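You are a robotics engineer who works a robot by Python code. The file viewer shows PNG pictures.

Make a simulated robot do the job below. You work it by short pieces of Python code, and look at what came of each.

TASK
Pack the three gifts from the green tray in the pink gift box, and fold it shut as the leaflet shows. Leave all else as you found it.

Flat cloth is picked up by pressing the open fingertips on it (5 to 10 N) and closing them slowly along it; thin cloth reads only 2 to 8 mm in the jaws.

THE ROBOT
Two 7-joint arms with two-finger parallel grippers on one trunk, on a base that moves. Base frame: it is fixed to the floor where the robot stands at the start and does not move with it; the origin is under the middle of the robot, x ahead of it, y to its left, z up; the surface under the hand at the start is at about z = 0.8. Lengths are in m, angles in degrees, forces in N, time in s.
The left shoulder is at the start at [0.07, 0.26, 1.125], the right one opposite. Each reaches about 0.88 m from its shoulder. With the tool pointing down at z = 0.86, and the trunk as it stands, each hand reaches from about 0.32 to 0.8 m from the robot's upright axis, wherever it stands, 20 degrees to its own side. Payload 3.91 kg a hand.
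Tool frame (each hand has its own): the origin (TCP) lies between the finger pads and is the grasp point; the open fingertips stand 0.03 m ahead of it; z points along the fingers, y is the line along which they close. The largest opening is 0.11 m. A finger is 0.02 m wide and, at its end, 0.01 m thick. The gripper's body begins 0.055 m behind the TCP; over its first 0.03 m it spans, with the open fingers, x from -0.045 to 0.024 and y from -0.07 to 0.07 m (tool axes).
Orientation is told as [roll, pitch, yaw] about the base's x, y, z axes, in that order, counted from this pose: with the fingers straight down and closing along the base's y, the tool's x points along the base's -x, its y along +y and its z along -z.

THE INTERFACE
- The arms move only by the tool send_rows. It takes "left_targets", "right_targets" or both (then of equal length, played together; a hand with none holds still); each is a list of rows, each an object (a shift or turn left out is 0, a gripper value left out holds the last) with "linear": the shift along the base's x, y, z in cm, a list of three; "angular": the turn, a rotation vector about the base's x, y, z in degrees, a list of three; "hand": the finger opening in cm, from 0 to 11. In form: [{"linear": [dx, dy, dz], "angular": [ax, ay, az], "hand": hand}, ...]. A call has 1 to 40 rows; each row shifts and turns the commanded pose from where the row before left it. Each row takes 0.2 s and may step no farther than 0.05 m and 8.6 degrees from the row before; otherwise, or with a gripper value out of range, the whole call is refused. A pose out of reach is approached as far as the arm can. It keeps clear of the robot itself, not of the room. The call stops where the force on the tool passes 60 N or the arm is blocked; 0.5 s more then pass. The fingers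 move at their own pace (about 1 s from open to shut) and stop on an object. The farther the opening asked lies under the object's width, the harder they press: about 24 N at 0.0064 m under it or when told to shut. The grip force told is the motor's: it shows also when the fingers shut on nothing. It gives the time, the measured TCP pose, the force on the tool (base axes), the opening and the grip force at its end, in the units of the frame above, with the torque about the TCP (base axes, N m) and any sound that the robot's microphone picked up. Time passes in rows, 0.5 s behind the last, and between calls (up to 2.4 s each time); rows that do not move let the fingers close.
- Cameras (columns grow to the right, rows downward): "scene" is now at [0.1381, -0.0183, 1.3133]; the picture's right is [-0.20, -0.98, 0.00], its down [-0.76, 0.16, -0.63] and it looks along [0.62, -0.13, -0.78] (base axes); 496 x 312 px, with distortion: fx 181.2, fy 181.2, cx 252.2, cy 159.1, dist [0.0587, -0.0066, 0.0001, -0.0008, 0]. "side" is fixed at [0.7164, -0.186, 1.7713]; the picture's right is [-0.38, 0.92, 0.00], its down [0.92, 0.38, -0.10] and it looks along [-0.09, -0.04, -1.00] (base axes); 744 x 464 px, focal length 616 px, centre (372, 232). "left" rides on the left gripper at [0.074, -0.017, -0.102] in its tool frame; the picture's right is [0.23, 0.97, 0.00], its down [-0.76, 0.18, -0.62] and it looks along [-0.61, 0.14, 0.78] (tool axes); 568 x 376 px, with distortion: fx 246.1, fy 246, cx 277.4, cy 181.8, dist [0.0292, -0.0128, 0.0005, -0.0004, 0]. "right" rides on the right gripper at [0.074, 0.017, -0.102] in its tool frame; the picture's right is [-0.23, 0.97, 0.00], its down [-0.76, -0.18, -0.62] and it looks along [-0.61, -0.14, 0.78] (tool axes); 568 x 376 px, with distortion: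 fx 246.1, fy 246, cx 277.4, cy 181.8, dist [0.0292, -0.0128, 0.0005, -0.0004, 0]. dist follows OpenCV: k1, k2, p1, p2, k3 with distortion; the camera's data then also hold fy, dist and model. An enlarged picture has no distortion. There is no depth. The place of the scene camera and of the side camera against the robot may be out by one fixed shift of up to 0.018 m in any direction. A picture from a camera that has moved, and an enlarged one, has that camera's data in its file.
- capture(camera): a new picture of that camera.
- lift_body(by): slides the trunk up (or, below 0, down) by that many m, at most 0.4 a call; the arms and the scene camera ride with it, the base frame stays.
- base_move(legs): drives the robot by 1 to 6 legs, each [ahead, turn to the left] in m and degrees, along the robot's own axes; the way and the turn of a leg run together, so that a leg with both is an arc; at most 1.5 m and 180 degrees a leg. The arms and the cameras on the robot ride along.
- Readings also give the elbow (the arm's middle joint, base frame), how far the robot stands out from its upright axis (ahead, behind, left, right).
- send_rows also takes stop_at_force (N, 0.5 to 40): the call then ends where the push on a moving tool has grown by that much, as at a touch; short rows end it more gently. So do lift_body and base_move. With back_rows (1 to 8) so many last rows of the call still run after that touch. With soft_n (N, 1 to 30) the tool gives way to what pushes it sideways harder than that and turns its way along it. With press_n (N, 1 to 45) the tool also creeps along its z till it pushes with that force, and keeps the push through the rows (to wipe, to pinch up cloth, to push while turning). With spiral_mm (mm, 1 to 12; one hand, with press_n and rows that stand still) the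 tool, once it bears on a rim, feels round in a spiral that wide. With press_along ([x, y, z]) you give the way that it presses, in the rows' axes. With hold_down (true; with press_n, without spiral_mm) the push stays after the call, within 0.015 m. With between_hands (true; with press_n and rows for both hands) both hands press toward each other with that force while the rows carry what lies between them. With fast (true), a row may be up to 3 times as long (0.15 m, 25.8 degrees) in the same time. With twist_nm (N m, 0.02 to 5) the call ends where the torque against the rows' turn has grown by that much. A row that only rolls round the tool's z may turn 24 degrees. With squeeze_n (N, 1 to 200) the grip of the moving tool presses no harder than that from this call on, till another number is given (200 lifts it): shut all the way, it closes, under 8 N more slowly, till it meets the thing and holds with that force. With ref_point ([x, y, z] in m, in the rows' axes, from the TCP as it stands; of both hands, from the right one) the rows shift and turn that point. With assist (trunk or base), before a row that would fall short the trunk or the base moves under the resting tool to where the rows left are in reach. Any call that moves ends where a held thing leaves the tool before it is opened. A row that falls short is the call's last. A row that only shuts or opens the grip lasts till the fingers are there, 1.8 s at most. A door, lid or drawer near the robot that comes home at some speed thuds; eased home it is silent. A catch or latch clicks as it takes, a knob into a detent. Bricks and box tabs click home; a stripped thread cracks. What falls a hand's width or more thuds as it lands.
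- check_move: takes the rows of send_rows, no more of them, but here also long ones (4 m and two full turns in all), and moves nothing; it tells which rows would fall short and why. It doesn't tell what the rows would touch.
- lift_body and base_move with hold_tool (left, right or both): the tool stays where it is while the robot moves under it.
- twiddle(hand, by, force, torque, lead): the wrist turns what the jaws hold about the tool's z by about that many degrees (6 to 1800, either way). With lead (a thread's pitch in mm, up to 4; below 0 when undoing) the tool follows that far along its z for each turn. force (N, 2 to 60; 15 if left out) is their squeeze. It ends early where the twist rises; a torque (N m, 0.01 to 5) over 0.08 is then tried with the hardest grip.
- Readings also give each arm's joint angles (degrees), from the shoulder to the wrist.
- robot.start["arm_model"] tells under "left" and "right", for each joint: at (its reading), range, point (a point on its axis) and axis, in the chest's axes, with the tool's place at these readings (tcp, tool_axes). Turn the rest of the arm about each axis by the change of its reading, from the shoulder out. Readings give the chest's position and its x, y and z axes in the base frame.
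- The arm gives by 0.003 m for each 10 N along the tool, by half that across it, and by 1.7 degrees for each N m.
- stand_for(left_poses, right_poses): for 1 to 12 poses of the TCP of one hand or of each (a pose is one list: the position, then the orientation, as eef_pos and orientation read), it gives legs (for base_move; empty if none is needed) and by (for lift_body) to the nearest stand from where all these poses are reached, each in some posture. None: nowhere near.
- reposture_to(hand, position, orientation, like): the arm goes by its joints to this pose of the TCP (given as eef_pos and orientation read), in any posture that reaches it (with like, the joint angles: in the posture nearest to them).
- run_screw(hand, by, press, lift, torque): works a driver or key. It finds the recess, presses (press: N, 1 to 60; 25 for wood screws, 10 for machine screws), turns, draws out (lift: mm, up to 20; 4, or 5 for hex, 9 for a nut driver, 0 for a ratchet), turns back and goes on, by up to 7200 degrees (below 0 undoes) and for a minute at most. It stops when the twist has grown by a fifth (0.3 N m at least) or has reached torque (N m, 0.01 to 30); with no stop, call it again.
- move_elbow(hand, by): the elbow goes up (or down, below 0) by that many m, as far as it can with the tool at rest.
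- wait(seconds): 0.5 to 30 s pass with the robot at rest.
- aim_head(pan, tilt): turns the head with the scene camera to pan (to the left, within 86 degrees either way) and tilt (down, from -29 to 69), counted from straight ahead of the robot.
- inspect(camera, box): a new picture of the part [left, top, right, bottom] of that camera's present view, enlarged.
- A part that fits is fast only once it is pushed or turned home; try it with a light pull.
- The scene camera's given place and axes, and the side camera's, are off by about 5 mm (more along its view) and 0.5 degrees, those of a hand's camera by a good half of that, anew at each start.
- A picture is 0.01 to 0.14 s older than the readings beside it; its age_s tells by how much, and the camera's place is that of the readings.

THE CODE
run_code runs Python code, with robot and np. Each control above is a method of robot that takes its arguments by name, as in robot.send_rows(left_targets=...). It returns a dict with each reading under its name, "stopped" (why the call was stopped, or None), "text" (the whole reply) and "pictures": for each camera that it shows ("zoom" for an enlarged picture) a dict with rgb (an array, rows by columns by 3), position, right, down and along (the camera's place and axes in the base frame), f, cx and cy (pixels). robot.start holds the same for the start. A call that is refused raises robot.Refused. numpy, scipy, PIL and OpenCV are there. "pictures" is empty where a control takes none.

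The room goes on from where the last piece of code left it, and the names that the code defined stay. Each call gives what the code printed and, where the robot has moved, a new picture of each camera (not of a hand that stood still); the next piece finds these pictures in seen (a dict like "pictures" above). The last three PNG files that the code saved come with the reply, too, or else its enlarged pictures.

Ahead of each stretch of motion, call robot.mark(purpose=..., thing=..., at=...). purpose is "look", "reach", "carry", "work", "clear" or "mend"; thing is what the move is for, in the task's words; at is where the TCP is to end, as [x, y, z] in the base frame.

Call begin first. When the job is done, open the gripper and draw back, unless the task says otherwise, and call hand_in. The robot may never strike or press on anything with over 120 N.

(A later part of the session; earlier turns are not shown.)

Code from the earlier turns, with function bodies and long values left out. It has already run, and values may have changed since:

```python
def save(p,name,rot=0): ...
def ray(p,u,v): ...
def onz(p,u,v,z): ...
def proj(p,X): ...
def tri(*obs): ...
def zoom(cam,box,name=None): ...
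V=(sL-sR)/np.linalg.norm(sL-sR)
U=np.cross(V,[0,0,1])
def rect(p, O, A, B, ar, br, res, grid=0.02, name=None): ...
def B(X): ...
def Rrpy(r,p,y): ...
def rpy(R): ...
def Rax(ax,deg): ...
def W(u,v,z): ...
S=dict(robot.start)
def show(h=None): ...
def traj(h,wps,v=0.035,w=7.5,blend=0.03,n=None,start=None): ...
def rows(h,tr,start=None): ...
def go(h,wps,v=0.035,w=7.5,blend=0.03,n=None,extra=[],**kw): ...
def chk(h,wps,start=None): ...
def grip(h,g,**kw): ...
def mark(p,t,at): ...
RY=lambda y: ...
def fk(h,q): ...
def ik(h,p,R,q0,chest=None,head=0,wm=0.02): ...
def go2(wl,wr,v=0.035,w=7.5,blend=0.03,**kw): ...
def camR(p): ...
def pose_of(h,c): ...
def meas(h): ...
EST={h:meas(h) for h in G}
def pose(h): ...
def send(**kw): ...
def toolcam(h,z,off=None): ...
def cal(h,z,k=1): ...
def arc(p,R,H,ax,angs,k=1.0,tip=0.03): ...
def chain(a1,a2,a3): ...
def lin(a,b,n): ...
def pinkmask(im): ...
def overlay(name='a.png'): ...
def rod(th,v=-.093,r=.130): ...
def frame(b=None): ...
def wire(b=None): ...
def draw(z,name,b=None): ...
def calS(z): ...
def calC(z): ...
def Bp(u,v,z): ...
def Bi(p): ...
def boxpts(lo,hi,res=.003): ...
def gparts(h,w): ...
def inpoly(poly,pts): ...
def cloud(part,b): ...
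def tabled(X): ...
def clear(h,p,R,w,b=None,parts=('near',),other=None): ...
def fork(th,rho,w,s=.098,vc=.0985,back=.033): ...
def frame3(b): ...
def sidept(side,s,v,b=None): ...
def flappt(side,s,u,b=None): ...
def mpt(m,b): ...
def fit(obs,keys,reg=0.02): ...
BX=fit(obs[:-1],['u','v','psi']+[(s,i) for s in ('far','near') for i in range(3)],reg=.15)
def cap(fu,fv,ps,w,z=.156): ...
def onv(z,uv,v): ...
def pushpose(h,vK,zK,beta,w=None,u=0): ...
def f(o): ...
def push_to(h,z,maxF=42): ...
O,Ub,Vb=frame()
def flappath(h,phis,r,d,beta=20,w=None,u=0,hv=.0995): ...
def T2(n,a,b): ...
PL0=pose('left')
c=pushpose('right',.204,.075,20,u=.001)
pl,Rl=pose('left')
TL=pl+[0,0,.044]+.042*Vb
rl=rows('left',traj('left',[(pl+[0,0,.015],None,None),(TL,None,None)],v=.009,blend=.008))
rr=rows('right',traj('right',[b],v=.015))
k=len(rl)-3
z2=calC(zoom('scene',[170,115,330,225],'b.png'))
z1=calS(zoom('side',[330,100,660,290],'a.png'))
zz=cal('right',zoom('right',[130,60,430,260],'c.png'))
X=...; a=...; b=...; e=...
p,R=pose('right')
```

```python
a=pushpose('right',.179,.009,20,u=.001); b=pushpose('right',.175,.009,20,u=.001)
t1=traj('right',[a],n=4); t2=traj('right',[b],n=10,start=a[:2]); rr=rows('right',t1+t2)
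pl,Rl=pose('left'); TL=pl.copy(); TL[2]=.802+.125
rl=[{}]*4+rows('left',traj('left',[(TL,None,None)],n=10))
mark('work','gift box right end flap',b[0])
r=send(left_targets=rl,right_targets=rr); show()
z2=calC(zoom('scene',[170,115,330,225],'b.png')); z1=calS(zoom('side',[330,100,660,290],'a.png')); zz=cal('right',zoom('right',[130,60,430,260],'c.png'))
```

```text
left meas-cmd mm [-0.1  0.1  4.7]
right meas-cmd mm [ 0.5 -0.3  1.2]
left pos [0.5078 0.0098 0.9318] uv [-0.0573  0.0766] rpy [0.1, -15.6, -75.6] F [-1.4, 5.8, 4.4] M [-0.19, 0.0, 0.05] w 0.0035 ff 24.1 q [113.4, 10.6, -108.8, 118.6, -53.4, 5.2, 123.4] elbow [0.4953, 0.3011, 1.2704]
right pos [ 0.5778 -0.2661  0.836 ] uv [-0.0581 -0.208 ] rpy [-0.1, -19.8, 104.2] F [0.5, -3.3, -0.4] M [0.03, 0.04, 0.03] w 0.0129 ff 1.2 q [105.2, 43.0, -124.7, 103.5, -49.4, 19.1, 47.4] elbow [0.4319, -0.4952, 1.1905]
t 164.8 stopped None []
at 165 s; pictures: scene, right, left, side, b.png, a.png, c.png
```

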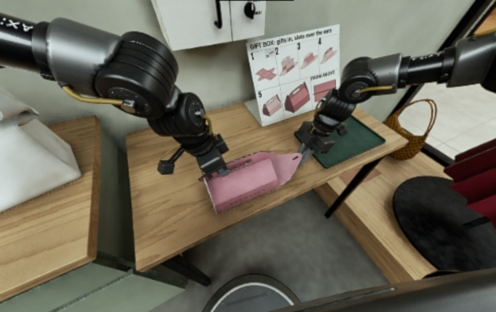

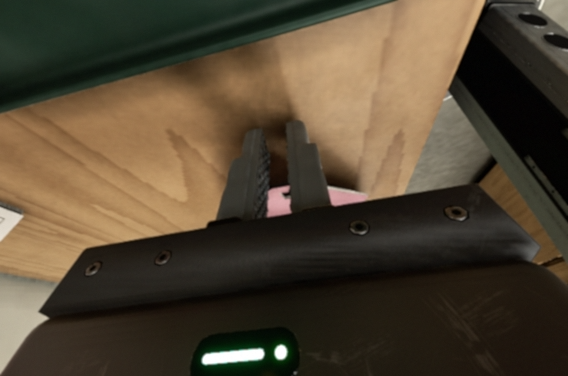

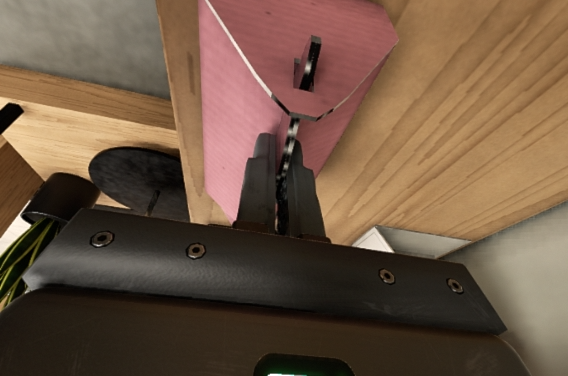

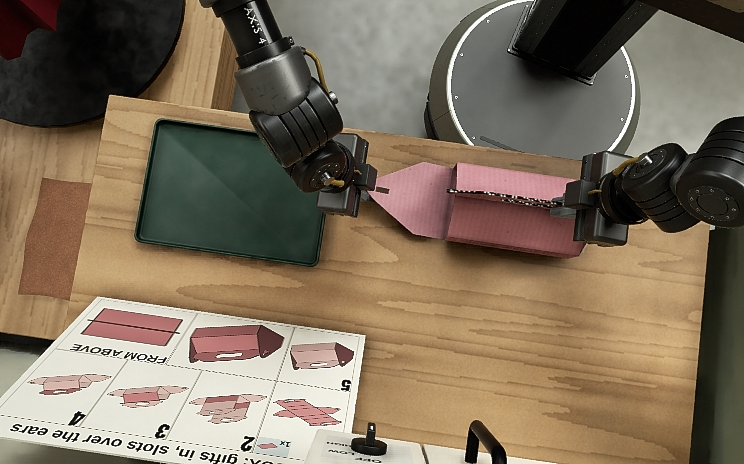

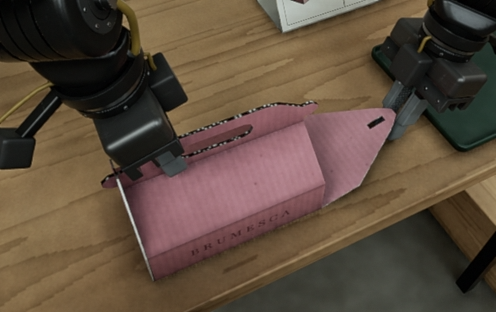

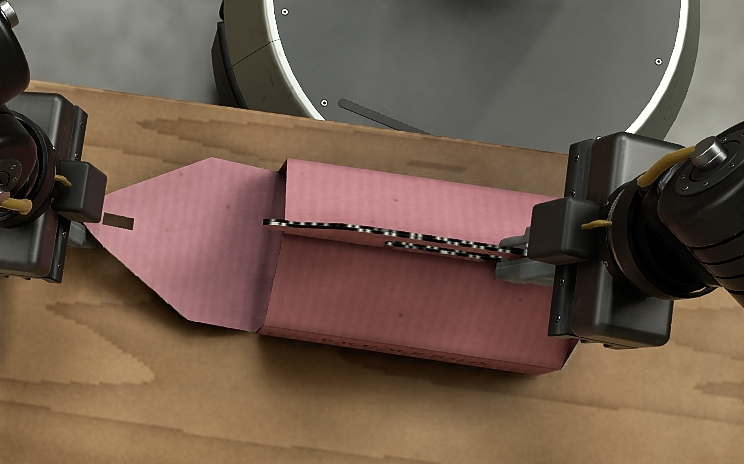

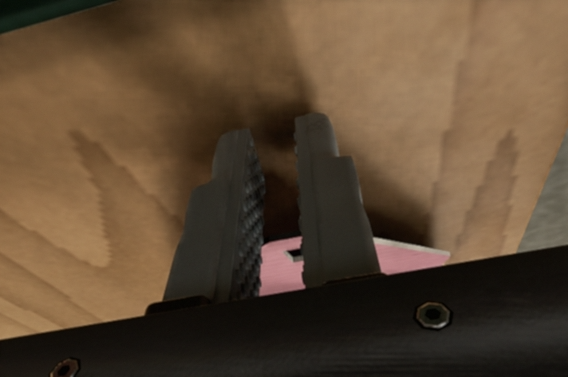

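```python
BX.update(v=BX['v']+.0425); O,Ub,Vb=frame()
wp=flappath('right',[14,20,27,34,41,48,55,62,69,75],lambda f:np.interp(f,[12,70],[.129,.132]),lambda f:np.interp(f,[12,40,70],[.021,.021,.025]),u=.001)
print(Bi(wp[0][0]),Bi(pose('right')[0]))
mark('work','gift box right end flap',wp[-1][0])
r=go('right',wp,v=.009,blend=.002); show('left')
z3=calC(zoom('scene',[250,138,300,178],'a.png')); zz=cal('right',zoom('right',[190,80,370,215],'b.png')); z5=calS(zoom('side',[405,155,505,240],'c.png'))
```

```text
[ 0.001  -0.2377  0.0363] [ 0.0012 -0.2373  0.0342]
right meas-cmd mm [-0.7  0.1  0.3]
right pos [ 0.5557 -0.1812  0.9299] uv [-0.0584 -0.1203] rpy [-0.2, -19.8, 104.2] F [0.5, -0.5, -0.4] M [0.01, 0.01, 0.03] w 0.0129 ff 0.1 q [113.4, 36.6, -115.9, 113.2, -53.7, 21.7, 65.7] elbow [0.4445, -0.4667, 1.2431]
t 168.7 stopped None []
left pos [0.5069 0.0092 0.9311] uv [-0.0584  0.0763] rpy [0.0, -15.8, -75.9] F [0.2, -0.3, 2.7] M [-0.3, -0.02, -0.01] w 0.0036 ff 24.0 q [113.3, 10.7, -108.7, 118.6, -53.2, 5.0, 123.1] elbow [0.4963, 0.3023, 1.2668]
t 168.7 stopped None []
at 169 s; pictures: scene, right, side, a.png, b.png, c.png
```

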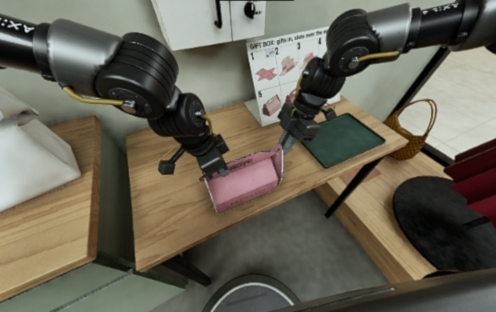

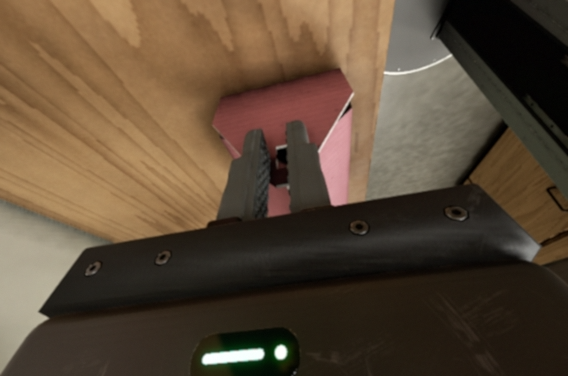

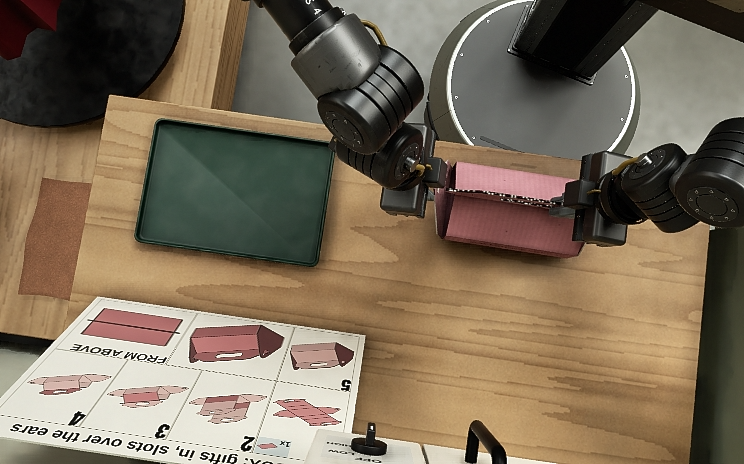

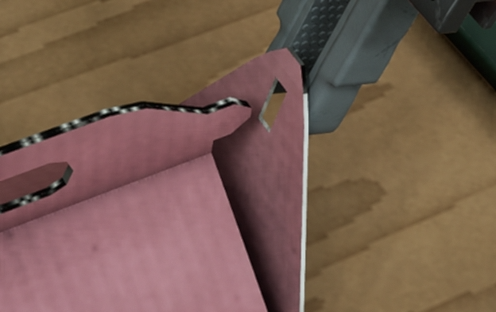

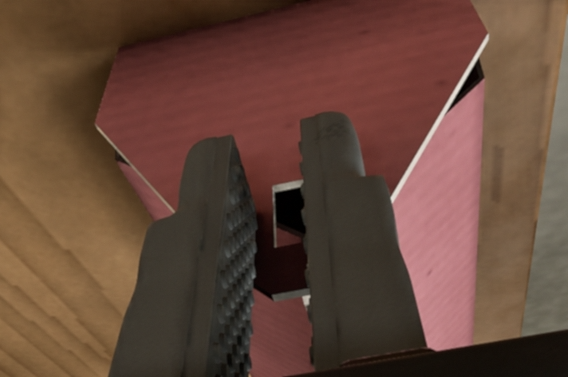

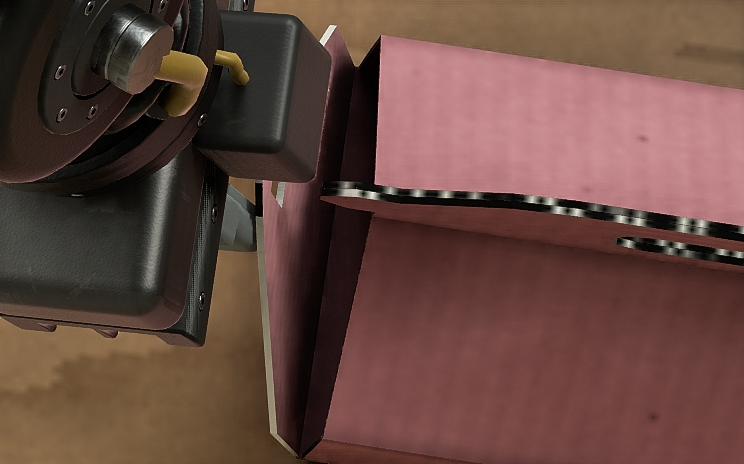

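```python
for n,a,b in (('ear tip top',(323,189),(249,104)),('slot top far',(271,197),(277,79)),('slot bot far',(281,208),(259,118)),('tip far',(263,196),(287,48))):
    T2(n,(z5,*a),(z3,*b))
```

```text
ear tip top [   0.3 -116.1  109.6] r from hinge 110.8 1.1
slot top far [   4.5 -129.8  113. ] r from hinge 116.9 1.7
slot bot far [   3.9 -124.7   93.4] r from hinge 96.7 1.0
tip far [   6.7 -133.2  126.4] r from hinge 130.8 2.1
at 169 s; pictures: none, as the robot has not moved
```

```python
wp=[pushpose('right',.114,.106,20,u=.0005),pushpose('right',.097,.107,20,u=.0005)]
mark('work','gift box right end flap',wp[-1][0])
r=go('right',wp,v=.003,blend=.002,stop_at_force=7); show('left')
p,R=pose('right'); print('K',Bi(p+R@[-.01,0,.03]))
z3=calC(zoom('scene',[195,130,305,220],'a.png')); zz=cal('right',zoom('right',[190,80,370,215],'b.png')); z5=calS(zoom('side',[405,145,605,270],'c.png'))
```

```text
right meas-cmd mm [ 1.5 -5.   0.6]
right pos [ 0.5492 -0.1557  0.9341] uv [-0.0584 -0.094 ] rpy [0.3, -20.2, 104.1] F [0.2, -1.1, 0.0] M [0.0, 0.05, 0.04] w 0.0129 ff 0.1 q [112.8, 34.0, -113.7, 114.2, -53.6, 21.0, 70.0] elbow [0.4536, -0.4463, 1.2423]
t 171.7 stopped stopped in row 13 (right hand): the force on the tool changed by as much as was asked; the commanded pose now lies on the row's line, as far along as the tool got ['heard: click, click']
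left pos [0.5074 0.0127 0.9312] uv [-0.057   0.0795] rpy [0.0, -15.7, -75.8] F [0.1, 0.2, -0.9] M [0.05, 0.03, -0.01] w 0.0036 ff 24.1 q [113.4, 10.8, -108.7, 118.7, -53.3, 5.2, 123.1] elbow [0.4981, 0.3036, 1.2686]
t 171.7 stopped stopped in row 13 (right hand): the force on the tool changed by as much as was asked; the commanded pose now lies on the row's line, as far along as the tool got ['heard: click, click']
K [ 0.0007 -0.1022  0.1076]
at 172 s; pictures: scene, right, side, a.png, b.png, c.png
```

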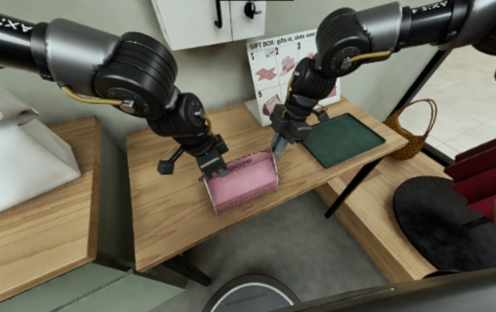

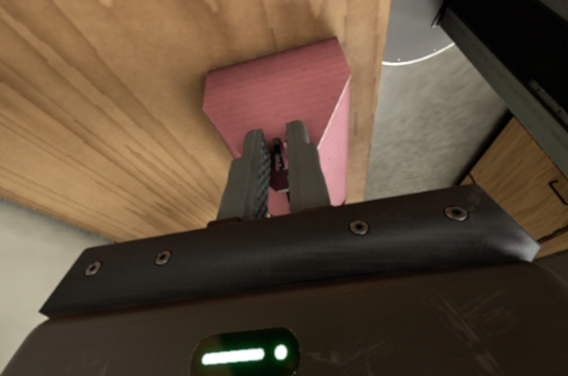

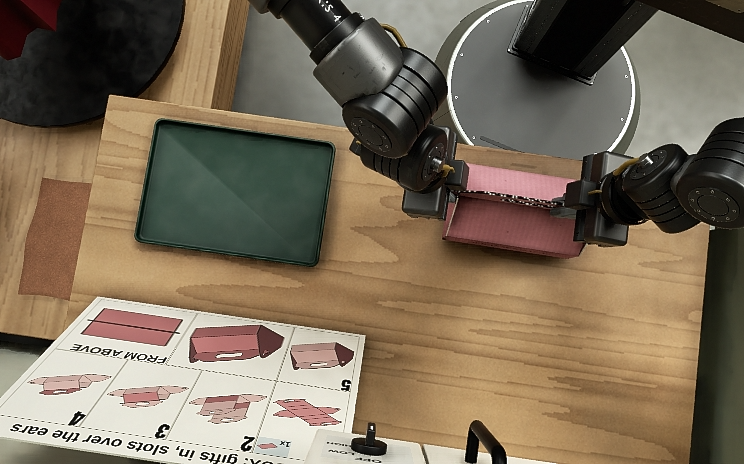

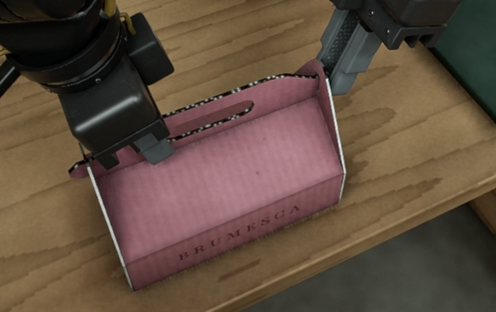

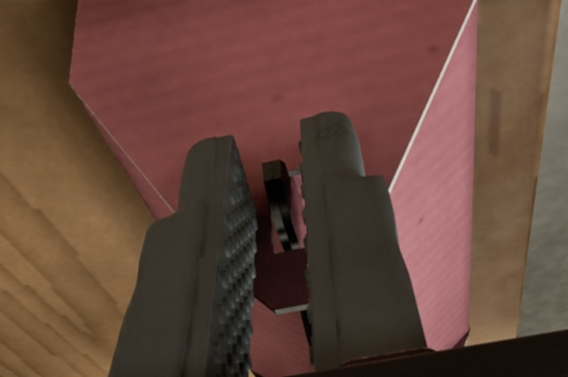

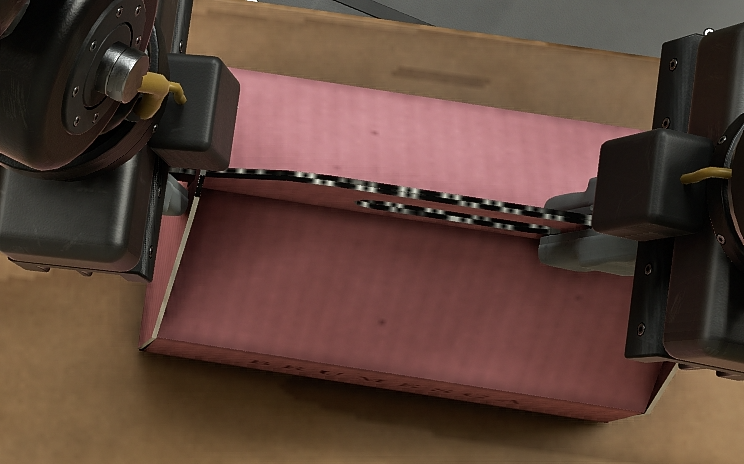

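```python
p,R=pose('right'); T=W(-.09,-.26,1.0)
mark('clear','gift box right end flap',T)
r=go('right',[(p-.03*Vb+[0,0,.008],None,None),(T,None,6)],v=.025,blend=.012)
z3=calC(zoom('scene',[195,130,305,220],'a.png')); z5=calS(zoom('side',[405,145,605,270],'c.png'))
```

```text
right meas-cmd mm [ 0.7 -0.4  0.7]
right pos [ 0.5608 -0.3244  1.0004] uv [-0.0891 -0.2603] rpy [0.2, -20.3, 104.4] F [-0.6, -0.2, -0.2] M [-0.01, 0.0, -0.01] w 0.0607 ff 0.0 q [125.9, 50.6, -121.2, 105.1, -67.9, 36.5, 42.3] elbow [0.3649, -0.5329, 1.2688]
t 175.0 stopped None []
at 175 s; pictures: scene, right, side, a.png, c.png
```

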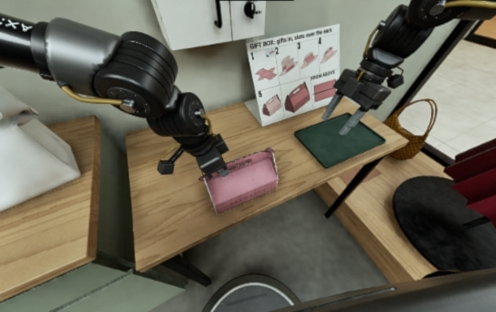

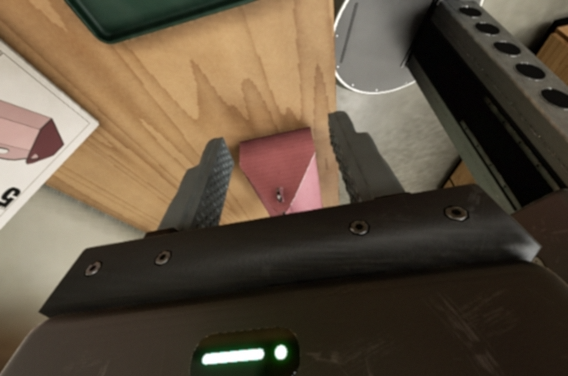

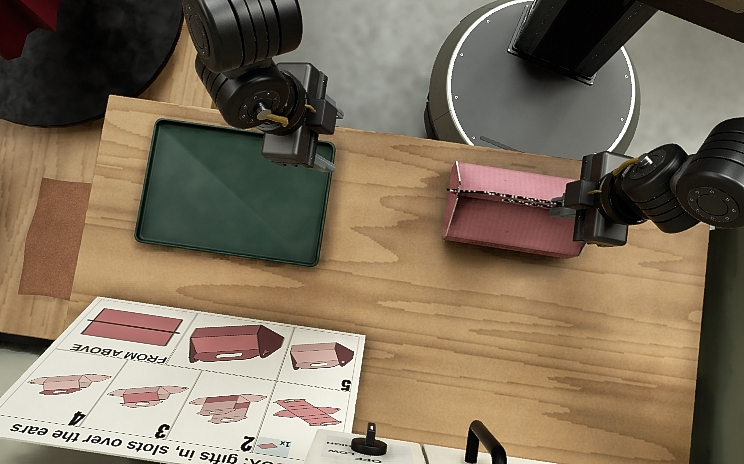

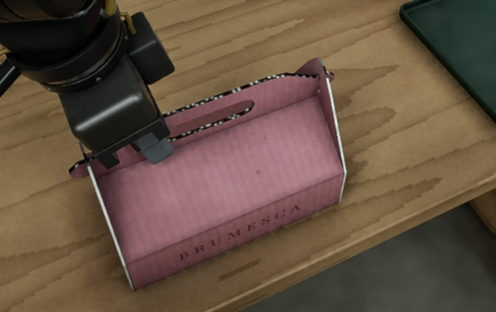

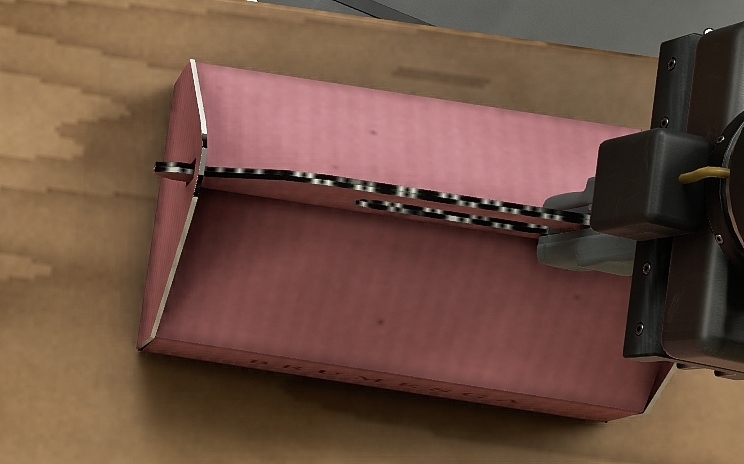

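```python
EST['left']=meas('left'); p,R=pose('left'); T=p+.060*U-.035*V
mark('carry','gift box',T)
r=go('left',[(p+[0,0,.02],None,None),(T+[0,0,.02],None,None),(T+[0,0,.008],None,None)],v=.012,blend=.008)
r=go('left',[(T+[0,0,-.008],None,None)],v=.002,stop_at_force=4.5)
r=robot.wait(seconds=0.5); S.update(r); print(r['left_mean force'],r['left_moment'],r['left_eef_pos'])
```

```text
left meas-cmd mm [ 0.7 -0.9 -1.2]
left pos [ 0.5753 -0.0076  0.9369] uv [0.0037 0.043 ] rpy [0.1, -16.0, -75.9] F [0.4, 0.4, -2.1] M [0.12, 0.01, -0.03] w 0.0036 ff 23.9 q [112.4, 7.9, -110.5, 102.5, -52.9, 12.4, 112.1] elbow [0.4982, 0.2878, 1.2642]
t 177.4 stopped None []
left meas-cmd mm [-0.3  0.1  7. ]
left pos [ 0.5741 -0.0069  0.9298] uv [0.0027 0.044 ] rpy [0.1, -15.9, -75.9] F [-0.8, 0.3, -1.2] M [0.12, 0.03, 0.0] w 0.0036 ff 24.4 q [111.6, 7.9, -110.7, 102.8, -52.9, 11.5, 112.0] elbow [0.5016, 0.2856, 1.2597]
t 179.4 stopped stopped in row 8 (left hand): the force on the tool changed by as much as was asked; the commanded pose now lies on the row's line, as far along as the tool got []
[-0.24, 0.26, -2.04] [0.17, 0.07, 0.01] [0.5742, -0.0069, 0.9299]
at 180 s; pictures: scene, left, side
```

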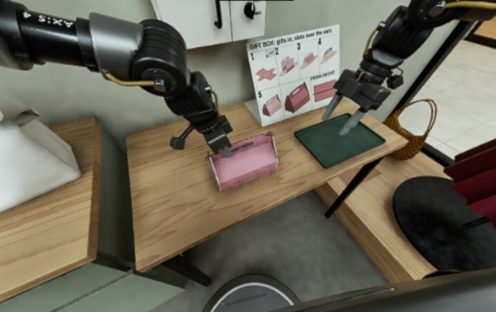

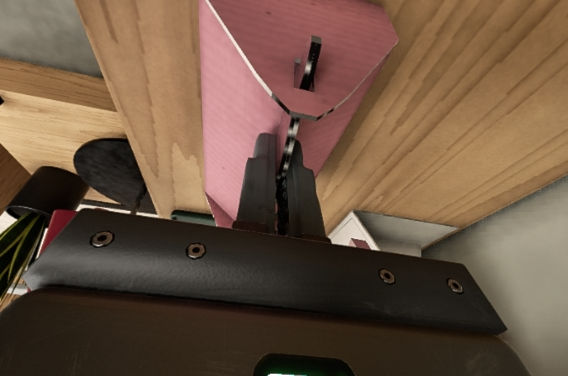

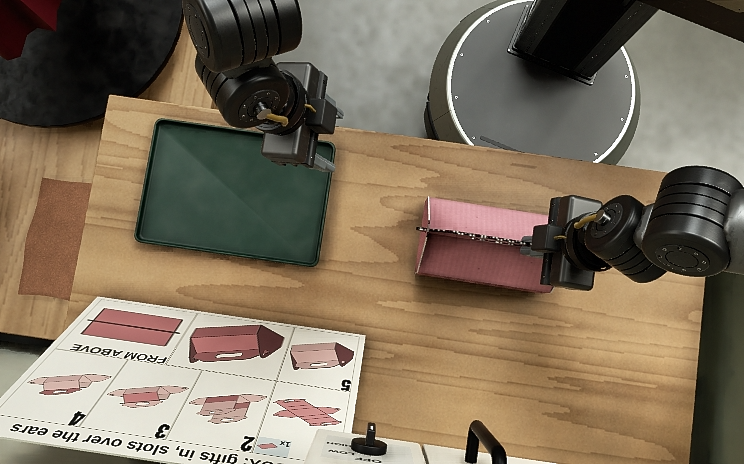

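```python
T=W(-.05,.20,1.03); mark('clear','gift box',T)
r=send(left_targets=[{'linear':[0,0,-.12]},{},{'hand':3.0}]); show('left')
p,R=pose('left')
r=go('left',[(p-R[:,2]*.065,None,4.5),(T,None,7)],v=.02,blend=.012)
z3=calC(zoom('scene',[195,120,295,200],'a.png')); z5=calS(zoom('side',[395,175,595,305],'b.png')); zl=cal('left',zoom('left',[180,90,380,235],'c.png'))
```

```text
left meas-cmd mm [-1.2 -0.5  0.4]
left pos [ 0.5736 -0.0075  0.9279] uv [0.0021 0.0435] rpy [0.1, -15.9, -75.9] F [0.7, 1.0, 0.3] M [0.0, 0.03, -0.02] w 0.0301 ff 0.1 q [111.4, 7.7, -110.7, 102.7, -52.9, 11.3, 112.0] elbow [0.5015, 0.2829, 1.2566]
t 181.1 stopped None []
left meas-cmd mm [0.9 0.4 0.6]
left pos [0.4857 0.1319 1.0301] uv [-0.0484  0.2004] rpy [-0.2, -16.0, -75.6] F [0.0, 0.5, 0.4] M [-0.01, 0.0, 0.01] w 0.0701 ff 0.0 q [126.9, 32.1, -104.9, 130.9, -57.7, 19.9, 119.1] elbow [0.4182, 0.4361, 1.3294]
t 184.1 stopped None []
at 184 s; pictures: scene, left, side, a.png, b.png, c.png
```

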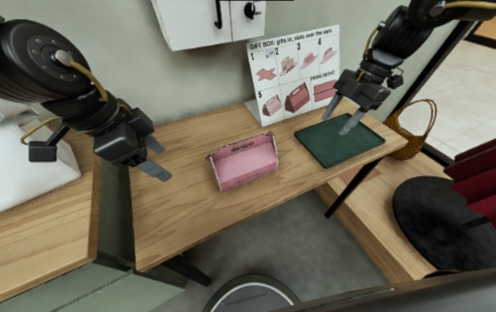

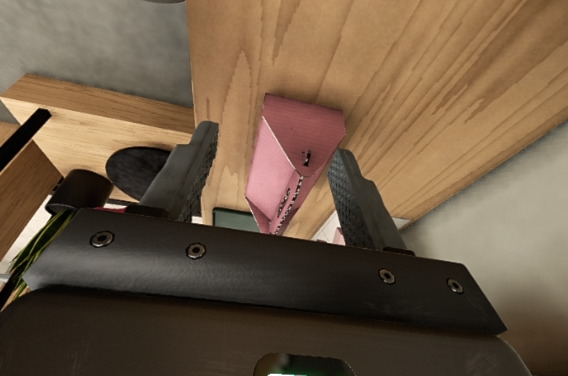

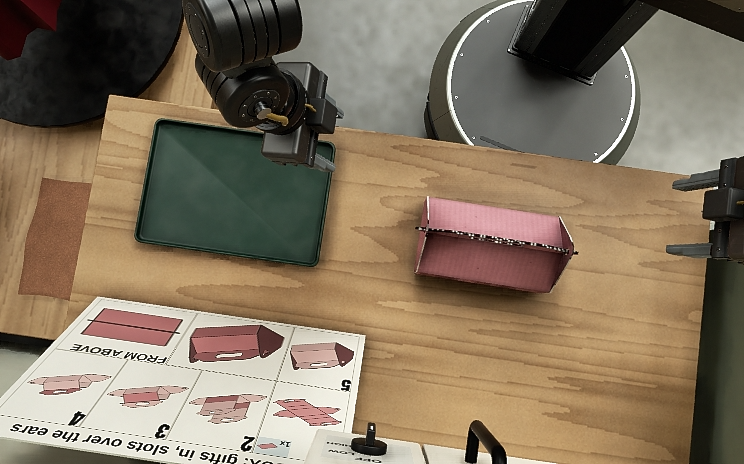

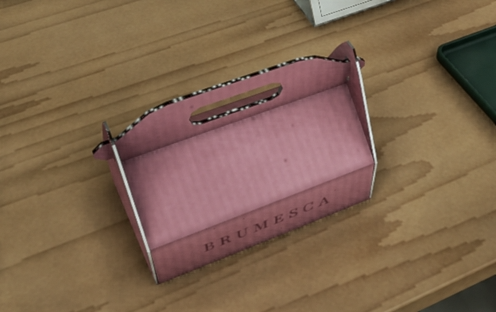

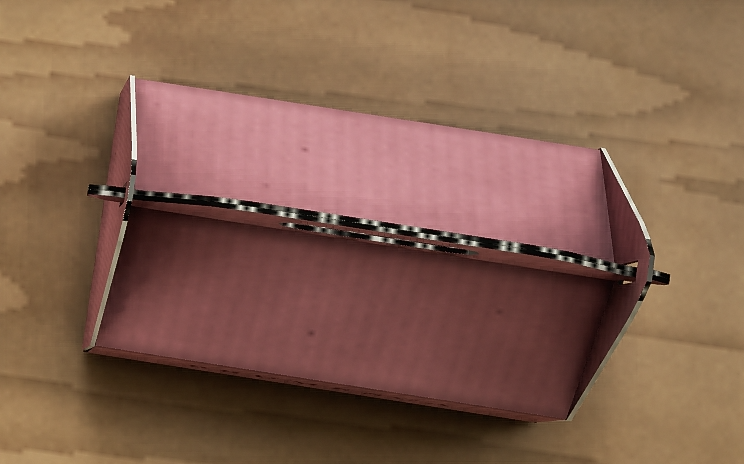

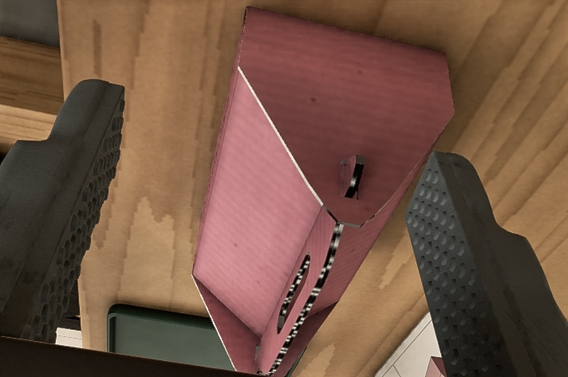

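```python
r=robot.wait(seconds=3); print([l for l in r['text'].split('\n') if 'heard' in l])
z6=zoom('side',[395,175,595,305],'b.png')
```

```text
[]
at 187 s; pictures: scene, side, b.png
```

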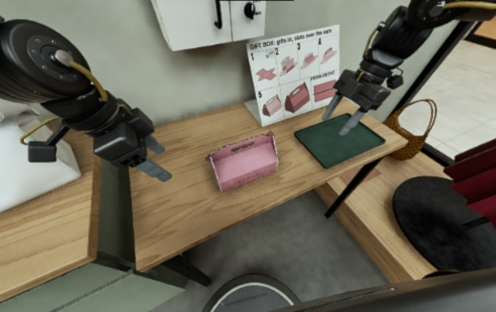

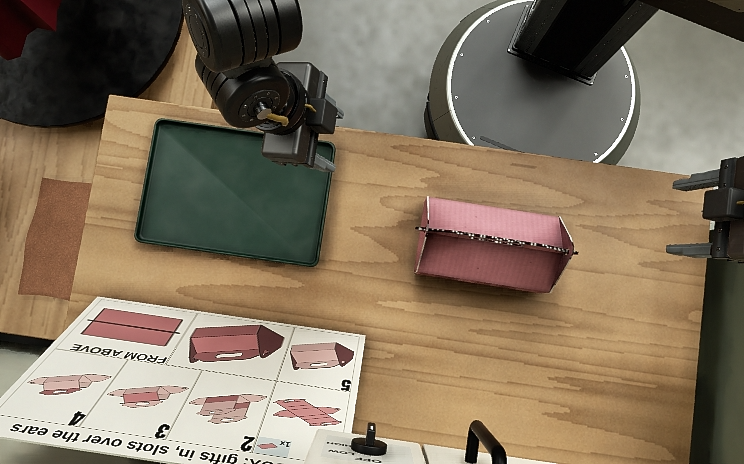

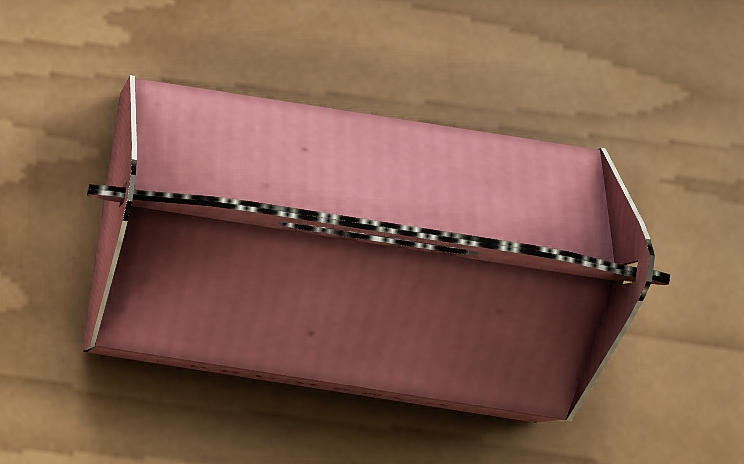

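Request:
hand_in()

```text
Handed in.
```

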